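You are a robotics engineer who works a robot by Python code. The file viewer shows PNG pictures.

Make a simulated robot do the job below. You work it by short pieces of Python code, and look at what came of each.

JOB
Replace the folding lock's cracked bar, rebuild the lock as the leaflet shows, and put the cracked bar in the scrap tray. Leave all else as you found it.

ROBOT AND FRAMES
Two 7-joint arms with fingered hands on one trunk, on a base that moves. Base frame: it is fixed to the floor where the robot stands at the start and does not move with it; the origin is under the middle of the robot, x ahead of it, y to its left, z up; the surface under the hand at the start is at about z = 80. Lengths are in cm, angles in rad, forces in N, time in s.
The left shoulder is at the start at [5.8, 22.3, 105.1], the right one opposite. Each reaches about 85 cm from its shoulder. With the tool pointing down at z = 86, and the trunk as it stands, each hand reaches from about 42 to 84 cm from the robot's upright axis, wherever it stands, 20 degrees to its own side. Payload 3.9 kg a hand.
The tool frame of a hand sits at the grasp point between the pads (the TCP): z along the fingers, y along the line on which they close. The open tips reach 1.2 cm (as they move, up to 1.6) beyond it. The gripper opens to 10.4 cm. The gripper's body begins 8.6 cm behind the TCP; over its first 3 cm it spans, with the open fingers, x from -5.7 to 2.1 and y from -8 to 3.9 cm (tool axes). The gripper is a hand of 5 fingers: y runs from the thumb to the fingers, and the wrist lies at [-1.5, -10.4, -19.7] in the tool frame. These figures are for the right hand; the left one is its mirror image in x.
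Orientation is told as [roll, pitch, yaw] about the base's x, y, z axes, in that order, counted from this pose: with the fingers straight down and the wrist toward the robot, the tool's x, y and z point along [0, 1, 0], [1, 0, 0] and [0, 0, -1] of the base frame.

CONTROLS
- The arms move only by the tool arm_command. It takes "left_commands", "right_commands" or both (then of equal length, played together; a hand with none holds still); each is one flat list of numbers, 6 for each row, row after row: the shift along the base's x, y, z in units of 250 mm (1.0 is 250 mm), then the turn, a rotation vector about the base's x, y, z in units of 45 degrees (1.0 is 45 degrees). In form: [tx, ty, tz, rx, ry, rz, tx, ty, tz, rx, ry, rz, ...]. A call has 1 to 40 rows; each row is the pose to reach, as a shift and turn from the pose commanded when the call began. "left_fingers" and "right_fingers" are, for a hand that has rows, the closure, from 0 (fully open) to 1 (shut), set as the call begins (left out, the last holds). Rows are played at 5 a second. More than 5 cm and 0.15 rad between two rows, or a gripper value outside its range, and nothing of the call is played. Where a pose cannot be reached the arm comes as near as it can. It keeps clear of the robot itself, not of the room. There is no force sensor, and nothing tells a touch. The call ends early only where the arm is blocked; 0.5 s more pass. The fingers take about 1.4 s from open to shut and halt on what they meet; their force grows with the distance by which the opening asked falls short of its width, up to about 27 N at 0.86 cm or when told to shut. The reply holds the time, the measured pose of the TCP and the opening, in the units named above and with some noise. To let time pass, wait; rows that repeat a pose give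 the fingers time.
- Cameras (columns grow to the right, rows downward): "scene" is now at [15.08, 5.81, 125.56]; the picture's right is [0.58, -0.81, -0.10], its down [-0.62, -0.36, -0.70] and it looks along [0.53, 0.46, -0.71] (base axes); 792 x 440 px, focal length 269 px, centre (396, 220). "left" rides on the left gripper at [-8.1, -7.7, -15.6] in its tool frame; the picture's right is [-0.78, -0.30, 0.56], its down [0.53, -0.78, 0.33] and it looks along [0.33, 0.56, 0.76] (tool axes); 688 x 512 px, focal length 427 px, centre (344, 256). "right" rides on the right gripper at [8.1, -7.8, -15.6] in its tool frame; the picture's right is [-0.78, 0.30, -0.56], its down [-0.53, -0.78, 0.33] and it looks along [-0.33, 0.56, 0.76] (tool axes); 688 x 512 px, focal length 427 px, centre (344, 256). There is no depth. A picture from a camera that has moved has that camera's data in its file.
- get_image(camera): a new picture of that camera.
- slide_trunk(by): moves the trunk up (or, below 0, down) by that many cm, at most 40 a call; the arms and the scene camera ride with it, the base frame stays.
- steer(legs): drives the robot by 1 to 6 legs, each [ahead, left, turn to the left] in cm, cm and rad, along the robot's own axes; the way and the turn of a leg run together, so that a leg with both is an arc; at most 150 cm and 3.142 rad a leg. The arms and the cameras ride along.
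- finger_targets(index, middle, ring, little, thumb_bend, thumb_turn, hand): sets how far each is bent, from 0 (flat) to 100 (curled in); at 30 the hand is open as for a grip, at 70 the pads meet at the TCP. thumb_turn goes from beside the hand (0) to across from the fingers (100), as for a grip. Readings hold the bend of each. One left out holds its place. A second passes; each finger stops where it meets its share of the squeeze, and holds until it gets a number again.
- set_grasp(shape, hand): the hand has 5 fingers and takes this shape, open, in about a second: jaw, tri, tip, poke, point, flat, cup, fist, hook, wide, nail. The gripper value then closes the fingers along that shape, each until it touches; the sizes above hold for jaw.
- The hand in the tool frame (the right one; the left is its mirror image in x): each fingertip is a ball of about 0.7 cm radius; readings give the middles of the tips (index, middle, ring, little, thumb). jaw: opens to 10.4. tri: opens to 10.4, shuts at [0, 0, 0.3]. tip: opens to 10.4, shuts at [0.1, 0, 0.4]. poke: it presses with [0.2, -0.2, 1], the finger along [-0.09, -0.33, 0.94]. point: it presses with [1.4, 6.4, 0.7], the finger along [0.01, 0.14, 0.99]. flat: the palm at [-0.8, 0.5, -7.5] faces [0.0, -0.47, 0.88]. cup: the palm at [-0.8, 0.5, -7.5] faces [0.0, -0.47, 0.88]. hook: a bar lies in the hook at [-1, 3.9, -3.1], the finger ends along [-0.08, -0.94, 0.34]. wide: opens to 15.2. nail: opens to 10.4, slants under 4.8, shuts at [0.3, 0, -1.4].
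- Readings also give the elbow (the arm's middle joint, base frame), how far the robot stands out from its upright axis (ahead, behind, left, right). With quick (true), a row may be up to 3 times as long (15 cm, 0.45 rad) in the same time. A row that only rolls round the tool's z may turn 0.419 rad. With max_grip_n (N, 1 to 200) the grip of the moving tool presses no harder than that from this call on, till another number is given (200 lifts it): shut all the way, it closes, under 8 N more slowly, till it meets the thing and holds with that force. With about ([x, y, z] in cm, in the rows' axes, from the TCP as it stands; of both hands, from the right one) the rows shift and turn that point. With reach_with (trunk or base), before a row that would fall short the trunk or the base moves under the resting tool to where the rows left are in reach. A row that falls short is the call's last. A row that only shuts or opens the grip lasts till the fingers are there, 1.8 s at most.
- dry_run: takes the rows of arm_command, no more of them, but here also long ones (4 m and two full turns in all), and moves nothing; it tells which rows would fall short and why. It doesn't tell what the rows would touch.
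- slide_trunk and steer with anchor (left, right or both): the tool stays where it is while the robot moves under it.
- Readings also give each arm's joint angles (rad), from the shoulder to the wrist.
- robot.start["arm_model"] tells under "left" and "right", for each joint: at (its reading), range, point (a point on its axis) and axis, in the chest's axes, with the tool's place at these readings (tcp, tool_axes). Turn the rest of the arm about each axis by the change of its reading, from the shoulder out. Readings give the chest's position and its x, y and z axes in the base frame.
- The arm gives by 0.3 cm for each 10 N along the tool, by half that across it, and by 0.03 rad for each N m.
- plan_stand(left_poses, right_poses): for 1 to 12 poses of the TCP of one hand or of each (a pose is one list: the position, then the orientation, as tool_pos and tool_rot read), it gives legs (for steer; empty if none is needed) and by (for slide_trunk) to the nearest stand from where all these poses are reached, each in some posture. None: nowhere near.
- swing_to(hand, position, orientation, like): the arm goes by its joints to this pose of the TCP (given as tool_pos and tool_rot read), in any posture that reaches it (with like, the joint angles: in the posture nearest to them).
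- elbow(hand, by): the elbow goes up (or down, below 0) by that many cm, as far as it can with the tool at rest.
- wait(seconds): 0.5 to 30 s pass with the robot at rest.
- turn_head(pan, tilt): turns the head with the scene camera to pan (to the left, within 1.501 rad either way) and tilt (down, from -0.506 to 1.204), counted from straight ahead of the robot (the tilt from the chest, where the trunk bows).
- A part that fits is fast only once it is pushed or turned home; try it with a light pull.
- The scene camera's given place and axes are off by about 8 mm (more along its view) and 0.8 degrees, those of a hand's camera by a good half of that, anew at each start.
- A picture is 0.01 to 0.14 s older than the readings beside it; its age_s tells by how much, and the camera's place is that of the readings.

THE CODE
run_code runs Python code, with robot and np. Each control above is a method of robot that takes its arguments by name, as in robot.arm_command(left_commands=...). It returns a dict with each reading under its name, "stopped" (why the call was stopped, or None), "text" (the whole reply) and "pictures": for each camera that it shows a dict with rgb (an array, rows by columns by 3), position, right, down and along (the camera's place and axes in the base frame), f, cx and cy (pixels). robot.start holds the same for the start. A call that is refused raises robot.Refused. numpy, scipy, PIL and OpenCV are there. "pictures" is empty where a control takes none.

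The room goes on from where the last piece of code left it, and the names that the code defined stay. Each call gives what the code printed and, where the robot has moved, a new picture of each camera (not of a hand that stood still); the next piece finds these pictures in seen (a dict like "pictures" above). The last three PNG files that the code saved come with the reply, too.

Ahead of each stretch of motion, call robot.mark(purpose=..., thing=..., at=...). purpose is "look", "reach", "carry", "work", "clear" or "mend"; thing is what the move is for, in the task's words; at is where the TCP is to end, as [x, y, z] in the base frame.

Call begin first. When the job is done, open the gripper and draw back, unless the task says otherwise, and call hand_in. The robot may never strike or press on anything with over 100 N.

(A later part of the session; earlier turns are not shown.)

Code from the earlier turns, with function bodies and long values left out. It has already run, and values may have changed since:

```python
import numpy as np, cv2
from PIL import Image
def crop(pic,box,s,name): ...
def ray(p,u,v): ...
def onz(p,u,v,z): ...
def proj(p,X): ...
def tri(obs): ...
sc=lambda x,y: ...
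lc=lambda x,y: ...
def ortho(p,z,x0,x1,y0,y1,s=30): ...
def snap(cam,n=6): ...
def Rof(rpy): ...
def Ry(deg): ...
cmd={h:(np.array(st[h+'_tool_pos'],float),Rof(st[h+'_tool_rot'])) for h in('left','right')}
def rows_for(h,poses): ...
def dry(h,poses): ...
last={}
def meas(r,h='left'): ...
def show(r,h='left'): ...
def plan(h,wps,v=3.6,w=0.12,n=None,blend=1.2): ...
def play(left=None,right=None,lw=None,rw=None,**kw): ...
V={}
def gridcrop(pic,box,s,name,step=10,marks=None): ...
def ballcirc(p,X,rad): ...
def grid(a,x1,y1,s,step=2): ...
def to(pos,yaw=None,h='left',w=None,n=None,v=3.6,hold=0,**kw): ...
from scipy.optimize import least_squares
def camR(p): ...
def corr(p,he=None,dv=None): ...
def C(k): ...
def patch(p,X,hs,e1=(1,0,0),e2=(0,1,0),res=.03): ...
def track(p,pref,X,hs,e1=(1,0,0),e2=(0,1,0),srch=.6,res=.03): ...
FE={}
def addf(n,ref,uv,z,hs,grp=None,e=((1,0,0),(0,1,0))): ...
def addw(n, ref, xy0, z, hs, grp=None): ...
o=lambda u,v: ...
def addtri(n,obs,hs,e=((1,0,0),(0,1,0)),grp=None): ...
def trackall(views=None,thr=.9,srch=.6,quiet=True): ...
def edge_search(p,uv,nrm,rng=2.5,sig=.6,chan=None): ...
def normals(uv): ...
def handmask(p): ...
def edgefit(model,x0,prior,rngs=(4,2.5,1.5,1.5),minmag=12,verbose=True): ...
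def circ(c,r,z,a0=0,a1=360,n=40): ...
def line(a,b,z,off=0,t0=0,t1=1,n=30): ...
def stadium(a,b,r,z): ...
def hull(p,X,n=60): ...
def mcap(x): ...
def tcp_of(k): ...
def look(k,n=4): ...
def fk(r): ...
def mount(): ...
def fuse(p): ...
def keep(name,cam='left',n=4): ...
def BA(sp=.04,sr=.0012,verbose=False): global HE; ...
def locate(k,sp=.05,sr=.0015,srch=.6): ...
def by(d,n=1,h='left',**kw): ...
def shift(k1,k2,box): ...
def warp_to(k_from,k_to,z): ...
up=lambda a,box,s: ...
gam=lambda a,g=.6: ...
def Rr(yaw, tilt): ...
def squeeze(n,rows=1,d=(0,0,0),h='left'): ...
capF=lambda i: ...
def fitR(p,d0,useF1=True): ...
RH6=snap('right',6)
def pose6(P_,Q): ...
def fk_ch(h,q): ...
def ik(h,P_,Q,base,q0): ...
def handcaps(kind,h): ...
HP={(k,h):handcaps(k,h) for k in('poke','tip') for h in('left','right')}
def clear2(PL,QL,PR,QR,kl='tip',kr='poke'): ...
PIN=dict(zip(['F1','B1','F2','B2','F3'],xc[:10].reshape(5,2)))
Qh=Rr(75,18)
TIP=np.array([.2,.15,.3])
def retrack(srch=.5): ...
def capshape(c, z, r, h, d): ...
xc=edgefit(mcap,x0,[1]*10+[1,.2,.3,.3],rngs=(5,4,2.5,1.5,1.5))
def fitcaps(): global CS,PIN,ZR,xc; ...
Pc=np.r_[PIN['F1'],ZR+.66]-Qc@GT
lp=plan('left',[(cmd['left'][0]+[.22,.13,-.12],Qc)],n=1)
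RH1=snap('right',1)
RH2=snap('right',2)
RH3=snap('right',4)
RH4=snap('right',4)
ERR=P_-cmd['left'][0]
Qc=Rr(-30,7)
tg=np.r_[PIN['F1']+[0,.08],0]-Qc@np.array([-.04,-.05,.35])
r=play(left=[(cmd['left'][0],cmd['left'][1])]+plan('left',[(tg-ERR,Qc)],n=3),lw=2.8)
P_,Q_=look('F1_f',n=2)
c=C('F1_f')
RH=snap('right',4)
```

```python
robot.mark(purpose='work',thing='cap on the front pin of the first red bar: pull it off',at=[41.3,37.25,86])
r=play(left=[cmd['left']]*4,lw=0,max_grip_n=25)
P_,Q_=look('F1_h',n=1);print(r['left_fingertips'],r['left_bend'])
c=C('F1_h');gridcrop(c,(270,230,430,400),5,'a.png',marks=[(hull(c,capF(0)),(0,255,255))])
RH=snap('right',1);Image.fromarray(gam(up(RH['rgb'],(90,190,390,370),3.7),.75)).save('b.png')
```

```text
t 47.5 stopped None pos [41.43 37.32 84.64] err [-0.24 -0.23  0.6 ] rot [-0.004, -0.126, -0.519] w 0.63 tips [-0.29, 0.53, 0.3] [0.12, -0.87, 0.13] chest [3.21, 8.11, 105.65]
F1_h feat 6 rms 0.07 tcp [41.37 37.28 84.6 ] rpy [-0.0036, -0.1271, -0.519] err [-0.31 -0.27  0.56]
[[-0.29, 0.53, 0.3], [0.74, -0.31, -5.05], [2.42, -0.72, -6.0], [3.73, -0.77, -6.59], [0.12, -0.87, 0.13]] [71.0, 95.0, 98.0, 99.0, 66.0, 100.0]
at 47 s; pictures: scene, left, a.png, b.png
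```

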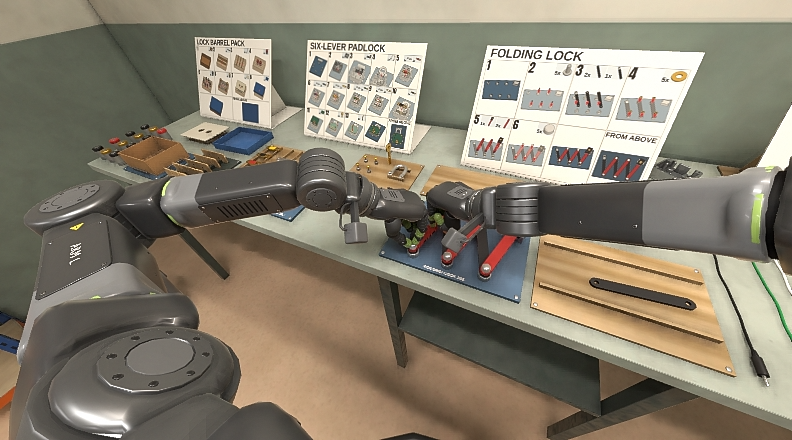

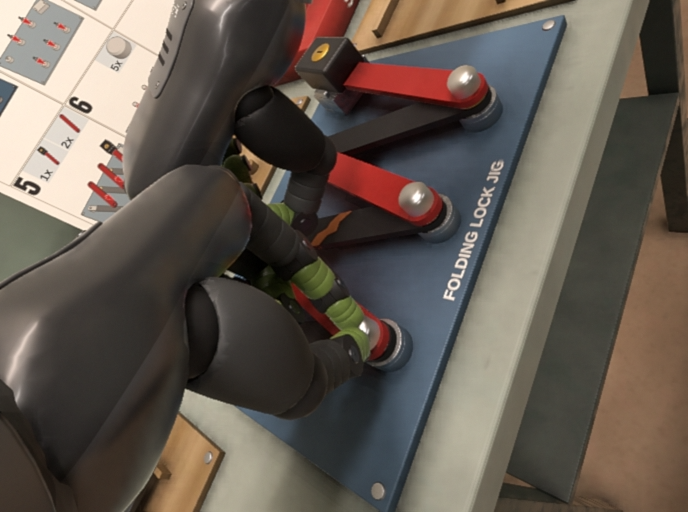

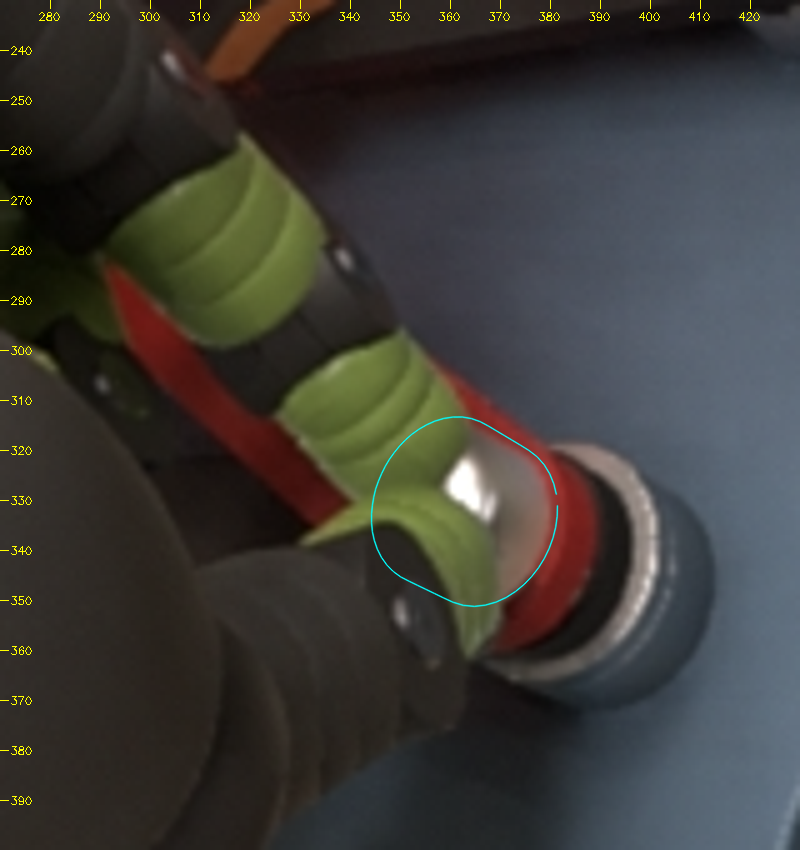

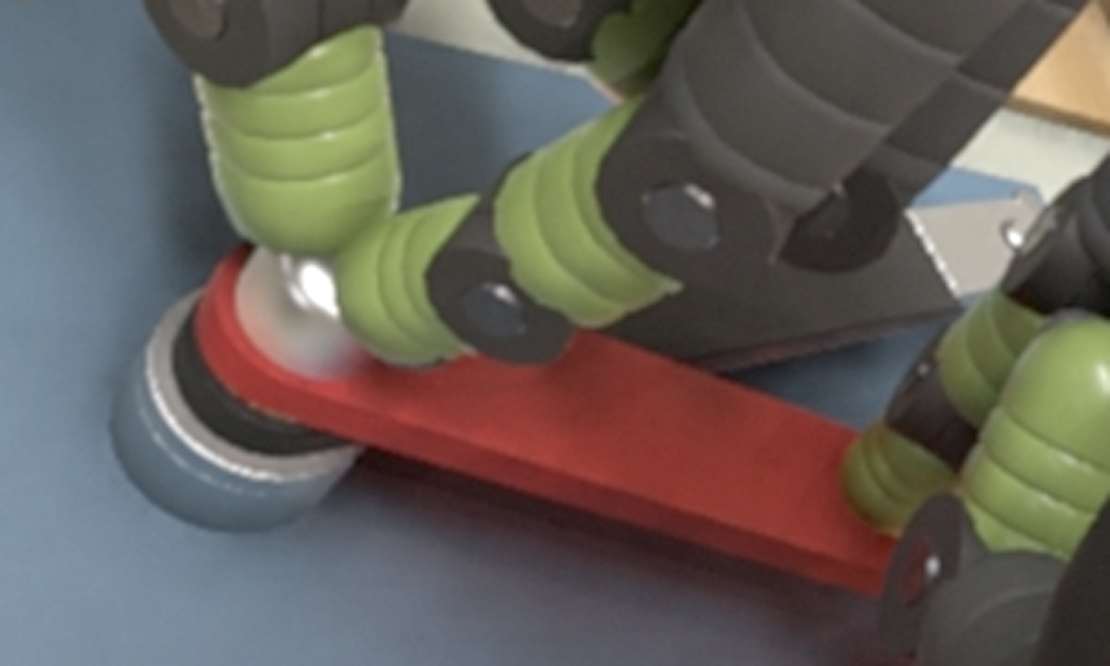

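```python
RH5=snap('right',6);keep('F1_h',n=6);locate('F1_h')
def locR(p,d0=None,verbose=True):
    d=np.zeros(6) if d0 is None else d0.copy()
    c=corr(p,d)
    return c
gridcrop(RH4,(40,170,560,512),2.7,'a.png',20,marks=[(proj(RH4,FE[k]['X']),(0,255,255)) for k in('tF','tG','scFL','corFL','peg2','peg3','peg4','peg5')]+[(hull(RH4,capF(i)),(0,255,255)) for i in(0,2,3)])
gridcrop(RH4,(100,170,330,340),6,'b.png',10)
```

```text
F1_h feat 6 rms 0.07 tcp [41.37 37.28 84.6 ] rpy [-0.0036, -0.1271, -0.519] err [-0.31 -0.27  0.56]
at 47 s; pictures: a.png, b.png
```

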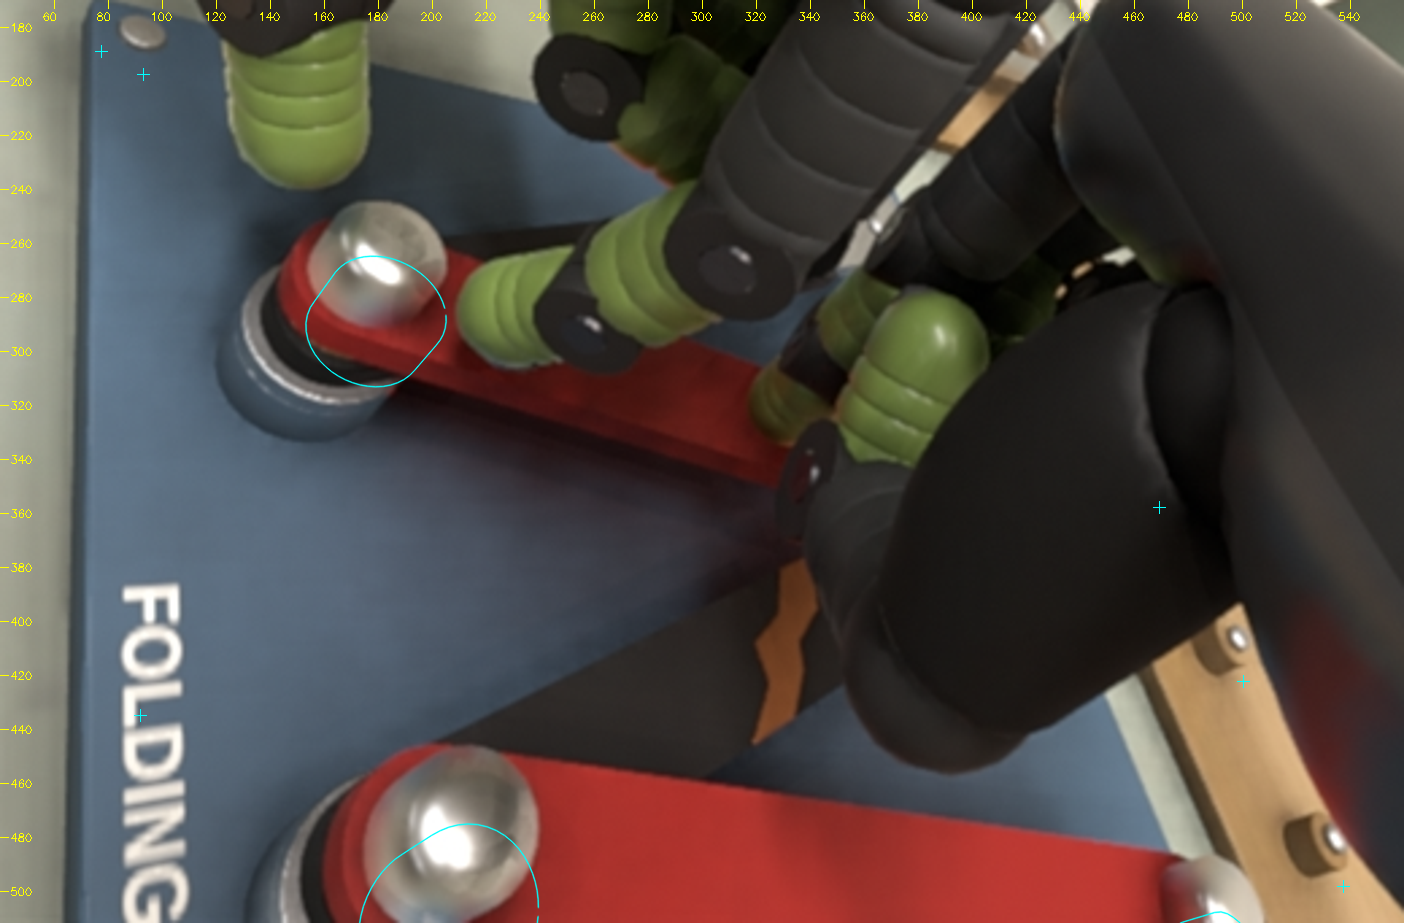

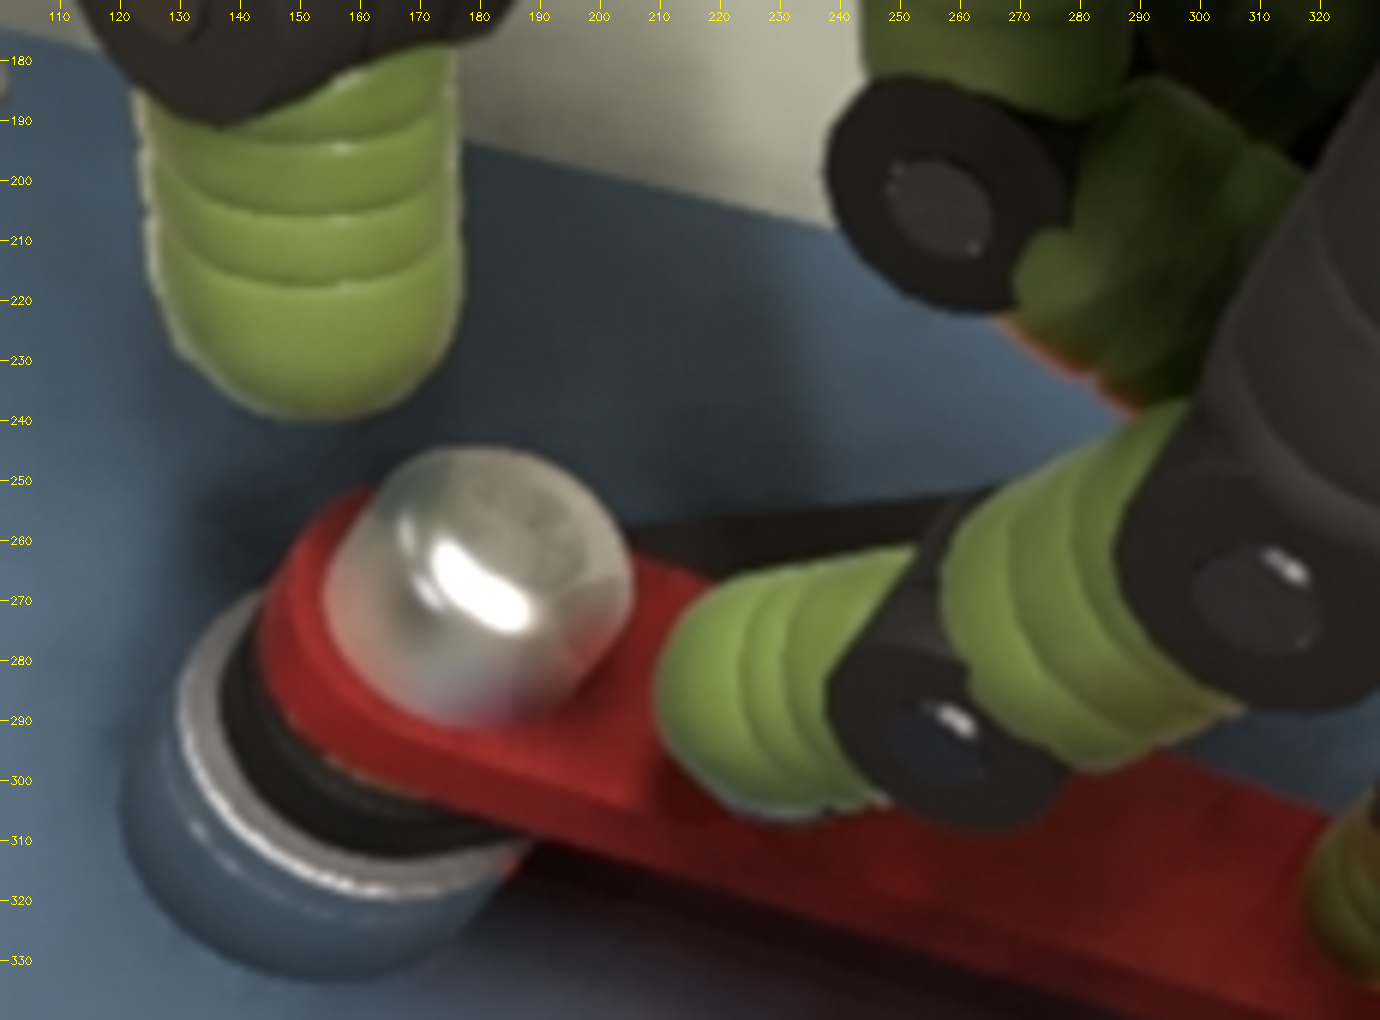

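```python
def poseR(p,pts,extra_caps=(2,3),d0=np.zeros(6)):
    X=np.array([a for a,b in pts]);U=np.array([b for a,b in pts])
    d=least_squares(lambda d:np.r_[(proj(corr(p,d),X)-U).ravel()/1.,d/[1,1,1,.02,.02,.02]],d0).x
    return d
pts=[(FE['scFL']['X'],(92.8,182)),(FE['peg3']['X'],(499,406)),(FE['peg4']['X'],(534.5,480)),(np.r_[PIN['F2'],ZR+.42],(207,479.5))]
dR=poseR(RH4,pts)
for it in range(2):
    c=corr(RH4,dR);pts2=pts[1:]
    for k in('tF','scFL'):
        uv,s=track(c,C(FE[k]['ref']),FE[k]['X'],FE[k]['hs']*.8,srch=.3)
        print(k,s,None if uv is None else uv-proj(c,FE[k]['X']))
        if s>.8:pts2=pts2+[(FE[k]['X'],uv)]*4
    dR=poseR(RH4,pts2)
cR=corr(RH4,dR);print(dR,[np.round(proj(cR,a)-b,1) for a,b in pts])
cL=C('F1_e');P_,Q_=tcp_of('F1_e')
def arc(p,X,rad,a0,a1,n=25):
    d=X-p['position'];dist=np.linalg.norm(d);d/=dist;a=p['right']-d*(p['right']@d);a/=np.linalg.norm(a);b=np.cross(d,a)
    t=np.radians(np.linspace(a0,a1,n))[:,None];return proj(p,X+rad*(np.cos(t)*a+np.sin(t)*b))
for p in(cL,cR):p['_hm']=np.zeros(p['rgb'].shape[:2],np.uint8)
Xi,e=tri([(cL,342.5,299),(cR,229,285.5)]);print('index',Xi,e)
mi=lambda x:[(cL,arc(cL,x[:3],x[3],-20,140)),(cR,arc(cR,x[:3],x[3],90,240))]
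xi=edgefit(mi,np.r_[Xi,.68],[1,1,1,.1])
print('index in tool',Q_.T@(xi[:3]-P_),'reading',V['F1_e']['r']['left_fingertips'][0],'above bar',xi[2]-ZR)
mc=lambda x:[(p,hull(p,capshape(x[:2],x[2],*xc[11:]))) for p in(cL,cR)]
xf=edgefit(mc,np.r_[PIN['F1']+[0,.1],ZR],[.5,.5,.5]);
gridcrop(cR,(100,170,330,340),5,'b.png',10,marks=[(arc(cR,xi[:3],xi[3],0,360),(255,0,255)),(mc(xf)[1][1],(0,255,255)),(arc(cR,P_+Q_@np.array(V['F1_e']['r']['left_fingertips'][0]),.7,0,360),(255,255,0)),(arc(cR,P_+Q_@np.array(V['F1_e']['r']['left_fingertips'][4]),.7,0,360),(255,255,0))])
```

```text
tF 0.9873736500740051 [0.42 1.65]
scFL 0.9696325063705444 [-0.09 -0.06]
tF 0.9829117059707642 [0.12 0.56]
scFL 0.9649720191955566 [ 0.03 -0.26]
[ 0.18  0.48 -0.19 -0.01 -0.    0.01] [array([-0. ,  0.1]), array([-0.5,  0.1]), array([ 0.4, -0.3]), array([0.5, 1.5])]
index [42.83 36.31 84.58] [array([0.1, 0. ]), array([ 0.2, -0.1])]
fit [42.841, 36.312, 84.603, 0.719] sd [0.009, 0.008, 0.012, 0.009] n 50 mad px 0.11
index in tool [-0.05  1.63  0.46] reading [-0.1, 1.45, 0.47] above bar 1.461109570237852
fit [41.333, 37.239, 83.159] sd [0.004, 0.004, 0.006] n 107 mad px 0.18
at 47 s; pictures: b.png
```

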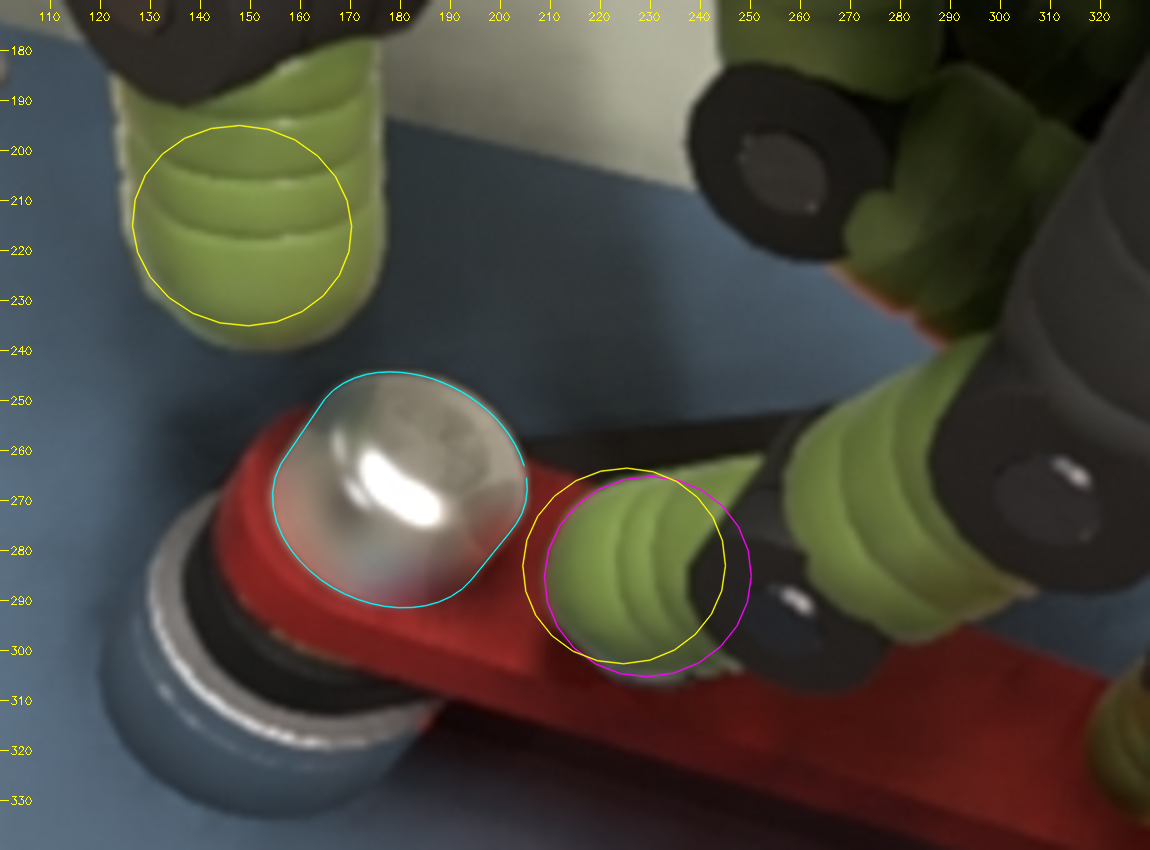

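```python
def locR(p,d0,ks=('tF','scFL','peg3','peg4','corFL')):
    d=d0.copy()
    for it in range(2):
        c=corr(p,d);obs=[]
        for k in ks:
            uv,s=track(c,cR,FE[k]['X'],FE[k]['hs']*.8,srch=.5)
            if s>.85:obs.append((FE[k]['X'],uv))
        uv,s=track(c,cR,np.r_[PIN['F2'],ZR+.45],.4,srch=.3)
        if s>.85:obs.append((np.r_[PIN['F2'],ZR+.45],uv))
        X=np.array([a for a,b in obs]);U=np.array([b for a,b in obs])
        d=least_squares(lambda e:np.r_[(proj(corr(p,e),X)-U).ravel()/.3,(e-d0)/[.15,.15,.15,.003,.003,.003]],d).x
    print('right view',len(obs),np.abs(proj(corr(p,d),X)-U).max());return corr(p,d)
c5=locR(RH5,dR);cL=C('F1_h');P_,Q_=tcp_of('F1_h');tp=[P_+Q_@np.array(V['F1_h']['r']['left_fingertips'][i]) for i in(0,4)]
gridcrop(c5,(110,180,290,330),7,'b.png',10,marks=[(hull(c5,capshape(xf[:2],xf[2],*xc[11:])),(0,255,255))]+[(arc(c5,t,.7,0,360),(255,255,0)) for t in tp])
gridcrop(cL,(300,280,420,385),8,'a.png',10,marks=[(hull(cL,capshape(xf[:2],xf[2],*xc[11:])),(0,255,255))]+[(arc(cL,t,.7,0,360),(255,255,0)) for t in tp])
print(tp)
```

```text
right view 6 0.3855708079109377
[array([41.71, 36.75, 84.37]), array([40.69, 37.8 , 84.36])]
at 47 s; pictures: b.png, a.png
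```

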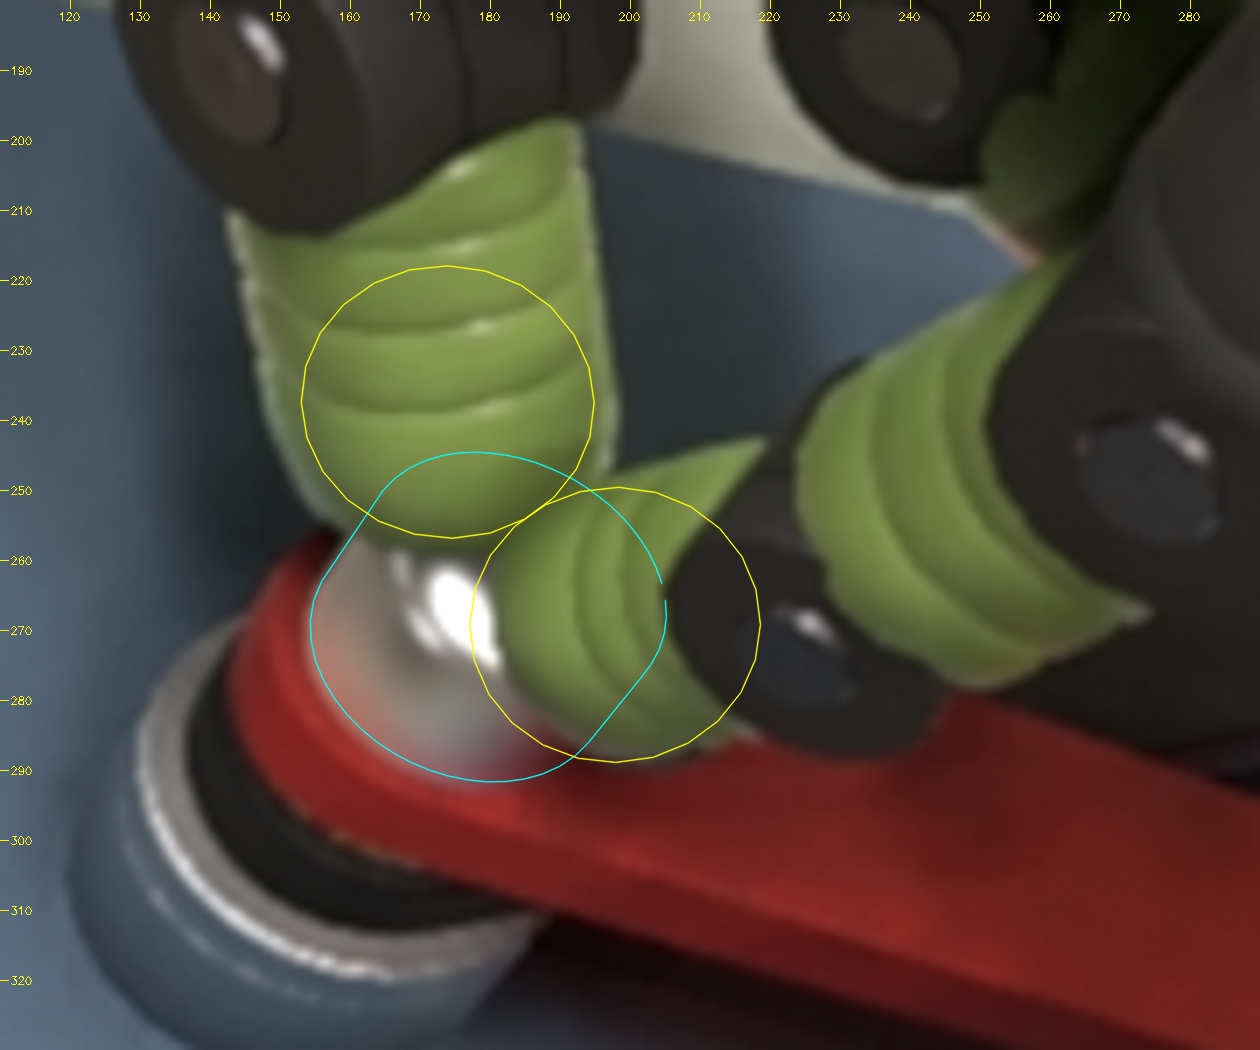

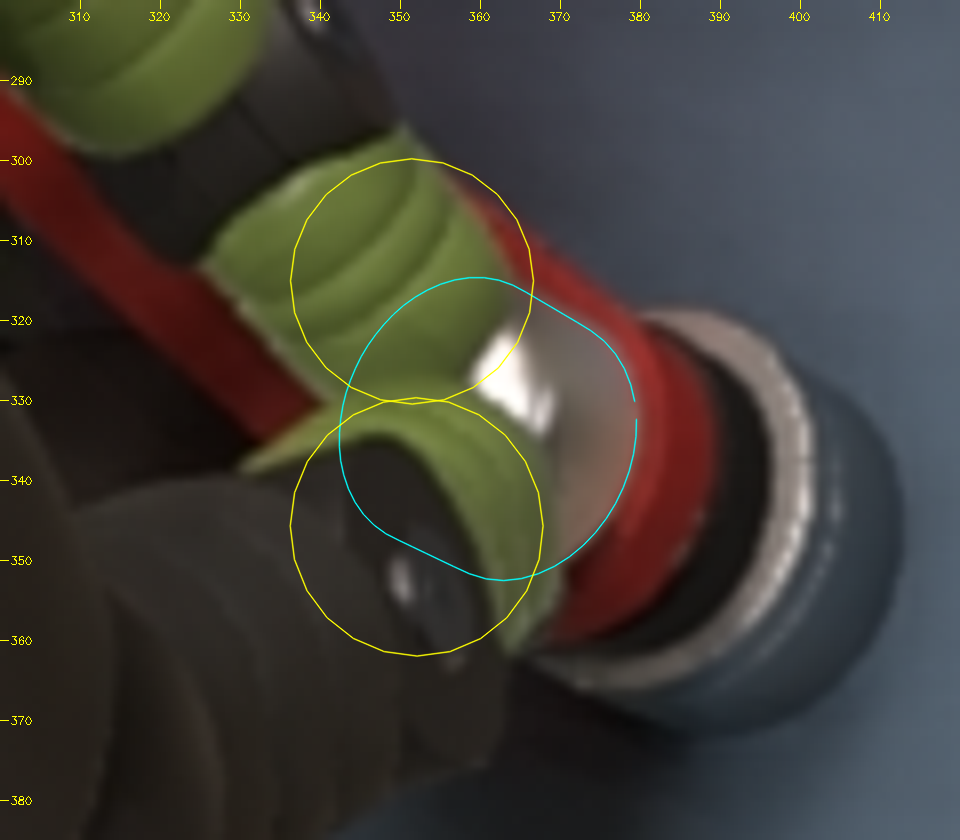

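```python
c6=corr(RH6,dR);P_,Q_=tcp_of('F1_r')
def ontool(c,u,v,P_,Q_,x):
    o_,d=ray(c,u,v);o2=Q_.T@(o_-P_);d2=Q_.T@d;return o2+d2*(x-o2[0])/d2[0]
print('cap check',proj(c6,np.r_[PIN['F1'],ZR+.43]),'seen (160,242)')
print('tip',ontool(c6,198,228,P_,Q_,-.45),'DIP',ontool(c6,244,251,P_,Q_,-1.2),'PIP',ontool(c6,311,233,P_,Q_,-1.3),'MCP',ontool(c6,360,115,P_,Q_,-1.5),'thumbIP',ontool(c6,108,165,P_,Q_,-.5),'thumbMCP',ontool(c6,90,45,P_,Q_,-1.))
P_,Q_=tcp_of('F1_e')
print('tip shape: DIP',ontool(cR,256,295,P_,Q_,-.8),'PIP',ontool(cR,309,271,P_,Q_,-1.),'mid DIP',ontool(cR,256,204,P_,Q_,.2))
```

```text
cap check [163. 237.] seen (160,242)
tip [-0.45  0.38 -1.39] DIP [-1.2   2.05 -1.61] PIP [-1.3   3.83 -3.4 ] MCP [-1.5   2.87 -7.89] thumbIP [-0.5  -2.95 -2.39] thumbMCP [-1.   -4.29 -5.7 ]
tip shape: DIP [-0.8   2.59 -0.73] PIP [-1.    3.37 -3.09] mid DIP [ 0.2   0.76 -2.9 ]
at 47 s; pictures: none, as the robot has not moved
```

```python
def caps2pts(c,h):
    pts=[];rad=[]
    for a,b,r_ in c:
        a,b=np.array(a,float),np.array(b,float);n=max(2,int(np.linalg.norm(b-a)/.6)+1)
        pts+=list(np.linspace(a,b,n));rad+=[r_]*n
    pts=np.array(pts)
    if h=='left':pts[:,0]*=-1
    return pts,np.array(rad)
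c=[(m,(m[0]*.7-.4,-4.5,-14),1.6) for m in[(0.6,1.8,-8.8),(-1.2,2.0,-8.8),(-3,1.7,-9),(-4.4,1.0,-9.5)]]+[((-1.5,-5,-14.5),(-1.5,-10.4,-19.7),3.4)]
for x,dy in((-1.1,0),(-2.8,-.2),(-4.3,-.8)):c+=[((x,2.2+dy,-8),(x,3.2+dy,-3.7),.85),((x,3.2+dy,-3.7),(x,.6+dy,-2.9),.8)]
c+=[((.6,2.6,-7.8),(.4,5.3,-3.7),.9),((.4,5.3,-3.7),(.3,3.9,-1.45),.8),((.3,3.9,-1.45),(.25,1.4,-1.4),.75),((0,-4.8,-11),(0,-5.3,-5.7),1.7),((0,-5.3,-5.7),(.1,-4.5,-2.2),1.05),((.1,-4.5,-2.2),(.2,-1.5,-1.5),.85)]
c+=[((8.5,-8.5,-16.6),(8.5,-8.5,-16.61),2.9),((8.5,-8.5,-16.6),(1,-9,-19),1.)]
HP['nail','left']=caps2pts(c,'left')
GN=np.array([-.27,0,-1.45])
Qn=Rr(0,5);print('check earlier pose',clear2(np.array([41.79,37.39,82.24]),Qn,np.array([49.49,36.56,83.98]),Rr(78,33),'nail'),'tip pose',clear2(*tcp_of('F1_f'),*meas(last['r'],'right')))
for cap,other,z in(('F1','B1',ZR),('B1','F1',ZR),('B1','F2',ZR-.63)):
    u=(PIN[other]-PIN[cap])/13.06
    for ly in(15,0,-15,-30,-45,-60,-75,-90):
        QL=Rr(ly,3);PL=np.r_[PIN[cap],ZR+.72]-QL@GN;row=[]
        for ry,rt in((45,20),(60,20),(75,20),(90,20),(100,20),(75,27),(90,27)):
            QR=Rr(ry,rt);best=None
            for d in np.arange(3,10.5,.25):
                PR=np.r_[PIN[cap]+u*d,z+.7]-QR@TIP
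                if clear2(PL,QL,PR,QR,'nail')>.3:best=d;break
            row.append('%5.2f'%best if best else '  -  ')
        print(cap,other,'left yaw %4d'%ly,' '.join(row))
```

```text
check earlier pose 0.8762204680638535 tip pose 0.8394692251917052
F1 B1 left yaw   15   -     -     -    7.25  7.50  9.50  7.00
F1 B1 left yaw    0   -     -    7.75  7.25  7.25  7.50  7.25
F1 B1 left yaw  -15   -    9.75  8.75  7.75  7.25  8.50  7.50
F1 B1 left yaw  -30   -    9.50  8.75  7.75  7.25  8.75  7.75
F1 B1 left yaw  -45   -    8.75  8.00  7.25  7.00  8.00  7.25
F1 B1 left yaw  -60  9.50  8.50  7.50  7.25  7.50  7.25  7.25
F1 B1 left yaw  -75   -    9.50  8.50  8.00  7.75  8.25  7.50
F1 B1 left yaw  -90   -    9.75  8.75  8.25  8.00  8.75  8.00
B1 F1 left yaw   15   -     -     -     -     -     -     -  
B1 F1 left yaw    0   -     -     -     -     -     -     -  
B1 F1 left yaw  -15   -     -     -     -     -     -     -  
B1 F1 left yaw  -30   -     -    9.75   -     -    8.00   -  
B1 F1 left yaw  -45  6.00  6.00  6.25  8.00  9.75  5.75  6.75
B1 F1 left yaw  -60  4.50  5.75  6.50  7.25  8.25  6.00  7.00
B1 F1 left yaw  -75  5.00  6.00  7.00  7.50  8.25  6.50  7.25
B1 F1 left yaw  -90  6.00  6.50  7.25  7.75  8.50  6.75  7.75
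B1 F2 left yaw   15  9.50  9.50   -     -     -    8.75  9.25
B1 F2 left yaw    0  8.75  8.75  8.00  8.00  8.25  7.25  7.00
B1 F2 left yaw  -15  6.25  3.25  3.75  5.50  5.50  3.00  3.75
B1 F2 left yaw  -30  3.00  3.25  4.00  5.00  6.00  3.75  4.50
B1 F2 left yaw  -45  3.25  4.25  5.00  5.50  6.25  4.50  5.25
B1 F2 left yaw  -60  4.25  5.25  5.75  6.25  6.75  5.50  6.00
B1 F2 left yaw  -75  5.25  6.25  6.75  7.00  7.25  6.50  7.00
B1 F2 left yaw  -90  6.50  7.50  8.00  8.00  8.00  7.75  8.00
at 47 s; pictures: none, as the robot has not moved
```

```python
robot.mark(purpose='mend',thing='cap on the front pin of the first red bar: grip it anew with the nails',at=[41.4,37.4,82.5])
Qn=Rr(-60,1)
lp=[cmd['left']]+plan('left',[(cmd['left'][0]+[0,0,2],cmd['left'][1]),([38.8,41.2,87],Qn)],n=6,blend=.6)
rp=plan('right',[(cmd['right'][0]+[0,0,1.6],Qh),(cmd['right'][0]+[.6,-.05,1.8],Qh)],n=5,blend=.2)
r=play(left=lp,right=rp,lw=2.2)
r=robot.set_grasp(shape='nail',hand='left');last['r']=r
P_,Q_=look('nail2',n=4)
xf=edgefit(lambda x:[(C('nail2'),hull(C('nail2'),capshape(x,ZR,*xc[11:])))],PIN['F1']+[0,.05],[.5,.5],rngs=(3,2,1.5))
c=C('nail2');gridcrop(c,(280,120,520,400),4,'a.png',20,marks=[(hull(c,capshape(xf,ZR,*xc[11:])),(0,255,255)),(hull(c,capF(2)),(0,255,255))])
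```

```text
Traceback (most recent call last):
  File "code54", line 6, in <module>
    r=play(left=lp,right=rp,lw=2.2)
  File "code5", line 38, in play
    r=robot.arm_command(**a,**kw)
Refused: row 4 steps farther than a row can; nothing moved
at 47 s; pictures: scene
```

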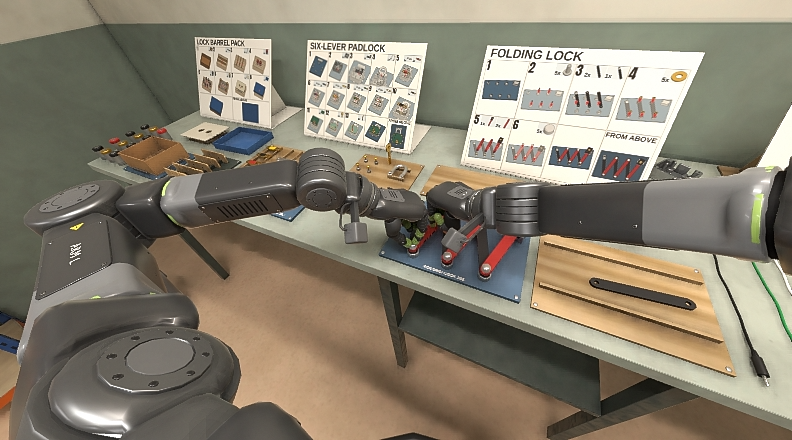

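```python
lp=[cmd['left']]+plan('left',[(cmd['left'][0]+[0,0,2],cmd['left'][1]),([38.8,41.2,87],Qn)],blend=.6,w=.135)
print(len(lp))
r=play(left=lp,right=rp,lw=2.2)
r=robot.set_grasp(shape='nail',hand='left');last['r']=r
P_,Q_=look('nail2',n=4)
xf=edgefit(lambda x:[(C('nail2'),hull(C('nail2'),capshape(x,ZR,*xc[11:])))],PIN['F1']+[0,.05],[.5,.5],rngs=(3,2,1.5))
c=C('nail2');gridcrop(c,(280,120,520,400),4,'a.png',20,marks=[(hull(c,capshape(xf,ZR,*xc[11:])),(0,255,255)),(hull(c,capF(2)),(0,255,255))])
```

```text
8
t 50.2 stopped None pos [38.31 40.86 87.12] err [-0.49 -0.34  0.12] rot [-0.006, -0.023, -1.042] w 2.15 tips [0.0, 1.89, 0.43] [0.02, -1.91, 0.31] chest [3.46, 8.44, 105.65]
t 50.2 stopped None pos [49.04 36.84 84.55] err [-0.19 -0.08  0.18] rot [0.003, -0.313, 1.315] w 0.03 tips [0.35, -0.02, 0.27] [0.6, -0.37, -4.02] chest [3.46, 8.44, 105.65]
nail2 feat 5 rms 0.03 tcp [38.47 41.   87.11] rpy [-0.0058, -0.0227, -1.0414] err [-0.33 -0.2   0.11]
fit [41.317, 37.184] sd [0.005, 0.004] n 59 mad px 0.07
at 51 s; pictures: scene, right, left, a.png
```

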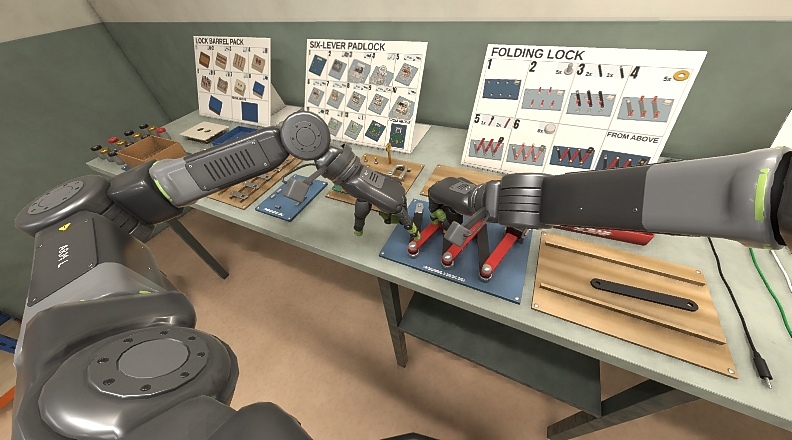

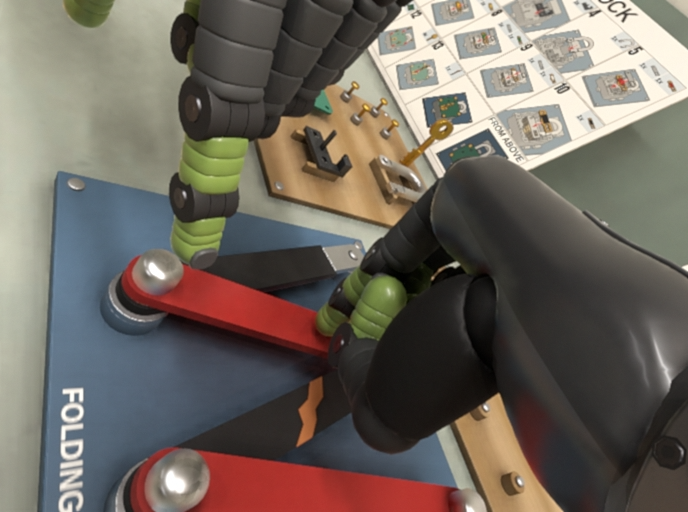

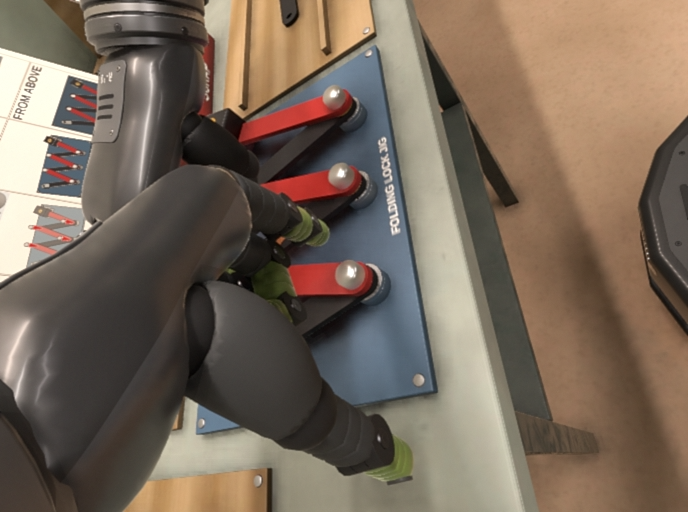

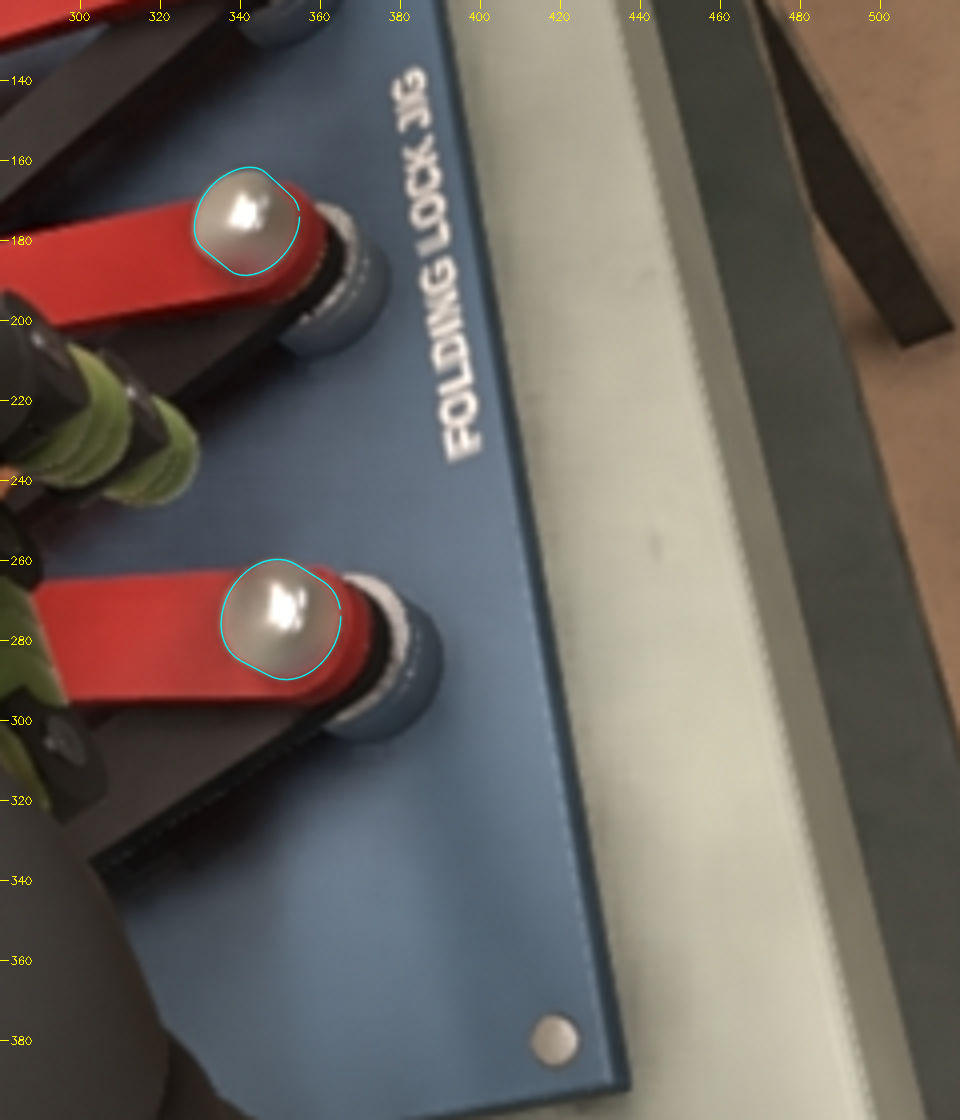

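```python
def grip_pose(xy,zs,Q,clear=.07):
    P_=np.r_[xy,0]-Q@GN;P_[2]=zs-.75+clear;return P_
Pg=grip_pose(xf,ZR,Qn);print(Pg)
ERR=np.array([-.45,-.3,.2])
robot.mark(purpose='reach',thing='cap on the front pin of the first red bar, with the right finger holding the bar',at=list(Pg))
lp=plan('left',[(Pg-ERR+[-.5,.5,2.6],Qn),(Pg-ERR+[0,0,1.1],Qn)],n=7,blend=.5)
rp=[cmd['right']]*2+plan('right',[(cmd['right'][0]+[.1,.1,-.55-1.65],Qh)],n=5)
r=play(left=lp,right=rp,lw=2.7)
P_,Q_=look('F1_i',n=3);print(r['left_fingertips'],r['right_bend'],r['right_joint angles'])
xf=edgefit(lambda x:[(C('F1_i'),hull(C('F1_i'),capshape(x,ZR,*xc[11:])))],xf,[.5,.5],rngs=(3,2,1.5))
c=C('F1_i');gridcrop(c,(270,230,430,400),5,'a.png',marks=[(hull(c,capshape(xf,ZR,*xc[11:])),(0,255,255))])
RH=snap('right',3);Image.fromarray(gam(up(RH['rgb'],(60,150,420,400),3.3),.75)).save('b.png')
```

```text
[41.56 37.3  82.46]
STOPPED t: 53.6
left_tool_pos: [41.85, 37.52, 83.49]
left_tool_rot: [-0.006, -0.024, -1.042]
left_grip_width: 2.74
left_shape: nail
left_bend: [71.0, 93.0, 95.0, 96.0, 50.0, 100.0]
left_fingertips: [[-0.16, 2.13, -1.4], [0.83, -0.37, -4.66], [2.55, -0.74, -5.48], [3.74, -0.8, -6.19], [-0.22, -2.17, -1.53]]
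left_joint angles: [0.984, 1.281, -0.763, 2.042, 1.737, -1.133, -0.503]
left_elbow: [11.44, 62.46, 98.69]
right_tool_pos: [49.4, 37.35, 84.05]
right_tool_rot: [0.002, -0.333, 1.313]
right_grip_width: 0.03
right_shape: poke
right_bend: [71.0, 92.0, 95.0, 96.0, 100.0, 100.0]
right_fingertips: [[0.23, -0.04, 0.28], [-0.93, -0.28, -4.62], [-2.47, -0.72, -5.6], [-3.7, -0.89, -6.25], [0.58, -0.44, -4.17]]
right_joint angles: [2.101, -0.183, -2.248, 1.37, -1.988, 0.007, -2.119]
right_elbow: [38.88, -3.4, 115.03]
left joints allow a turn about the tool's z of: [2.967, -2.793]
right joints allow a turn about the tool's z of: [1.745, -0.349]
trunk travel left (down, up): [-17.5, 21.6]
robot x, y, heading: [1.99, 7.98, 0.085]
stands out: [55.9, 42.4, 61.0, 28.4]
chest position: [3.47, 8.43, 105.63]
chest axes: [[0.9823, 0.082, -0.1685], [-0.0836, 0.9965, -0.0024], [0.1677, 0.0164, 0.9857]]
head pan, tilt: [0.627, 0.658]
stopped in row 7 (right hand): the arm was blocked; the commanded pose is now the measured one
t 53.6 stopped stopped in row 7 (right hand): the arm was blocked; the commanded pose is now the measured one pos [41.85 37.52 83.49] err [0. 0. 0.] rot [-0.006, -0.024, -1.042] w 2.74 tips [-0.16, 2.13, -1.4] [-0.22, -2.17, -1.53] chest [3.47, 8.43, 105.63]
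STOPPED t: 53.6
left_tool_pos: [41.85, 37.52, 83.49]
left_tool_rot: [-0.006, -0.024, -1.042]
left_grip_width: 2.74
left_shape: nail
left_bend: [71.0, 93.0, 95.0, 96.0, 50.0, 100.0]
left_fingertips: [[-0.16, 2.13, -1.4], [0.83, -0.37, -4.66], [2.55, -0.74, -5.48], [3.74, -0.8, -6.19], [-0.22, -2.17, -1.53]]
left_joint angles: [0.984, 1.281, -0.763, 2.042, 1.737, -1.133, -0.503]
left_elbow: [11.44, 62.46, 98.69]
right_tool_pos: [49.4, 37.35, 84.05]
right_tool_rot: [0.002, -0.333, 1.313]
right_grip_width: 0.03
right_shape: poke
right_bend: [71.0, 92.0, 95.0, 96.0, 100.0, 100.0]
right_fingertips: [[0.23, -0.04, 0.28], [-0.93, -0.28, -4.62], [-2.47, -0.72, -5.6], [-3.7, -0.89, -6.25], [0.58, -0.44, -4.17]]
right_joint angles: [2.101, -0.183, -2.248, 1.37, -1.988, 0.007, -2.119]
right_elbow: [38.88, -3.4, 115.03]
left joints allow a turn about the tool's z of: [2.967, -2.793]
right joints allow a turn about the tool's z of: [1.745, -0.349]
trunk travel left (down, up): [-17.5, 21.6]
robot x, y, heading: [1.99, 7.98, 0.085]
stands out: [55.9, 42.4, 61.0, 28.4]
chest position: [3.47, 8.43, 105.63]
chest axes: [[0.9823, 0.082, -0.1685], [-0.0836, 0.9965, -0.0024], [0.1677, 0.0164, 0.9857]]
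head pan, tilt: [0.627, 0.658]
stopped in row 7 (right hand): the arm was blocked; the commanded pose is now the measured one
t 53.6 stopped stopped in row 7 (right hand): the arm was blocked; the commanded pose is now the measured one pos [49.4  37.35 84.05] err [0. 0. 0.] rot [0.002, -0.333, 1.313] w 0.03 tips [0.23, -0.04, 0.28] [0.58, -0.44, -4.17] chest [3.47, 8.43, 105.63]
F1_i feat 5 rms 0.03 tcp [41.79 37.55 83.46] rpy [-0.006, -0.0231, -1.0407] err [-0.06  0.03 -0.03]
[[-0.16, 2.13, -1.4], [0.83, -0.37, -4.66], [2.55, -0.74, -5.48], [3.74, -0.8, -6.19], [-0.22, -2.17, -1.53]] [71.0, 92.0, 95.0, 96.0, 100.0, 100.0] [2.101, -0.183, -2.248, 1.37, -1.988, 0.007, -2.119]
fit [41.314, 37.231] sd [0.004, 0.004] n 59 mad px 0.14
at 54 s; pictures: scene, right, left, a.png, b.png
```

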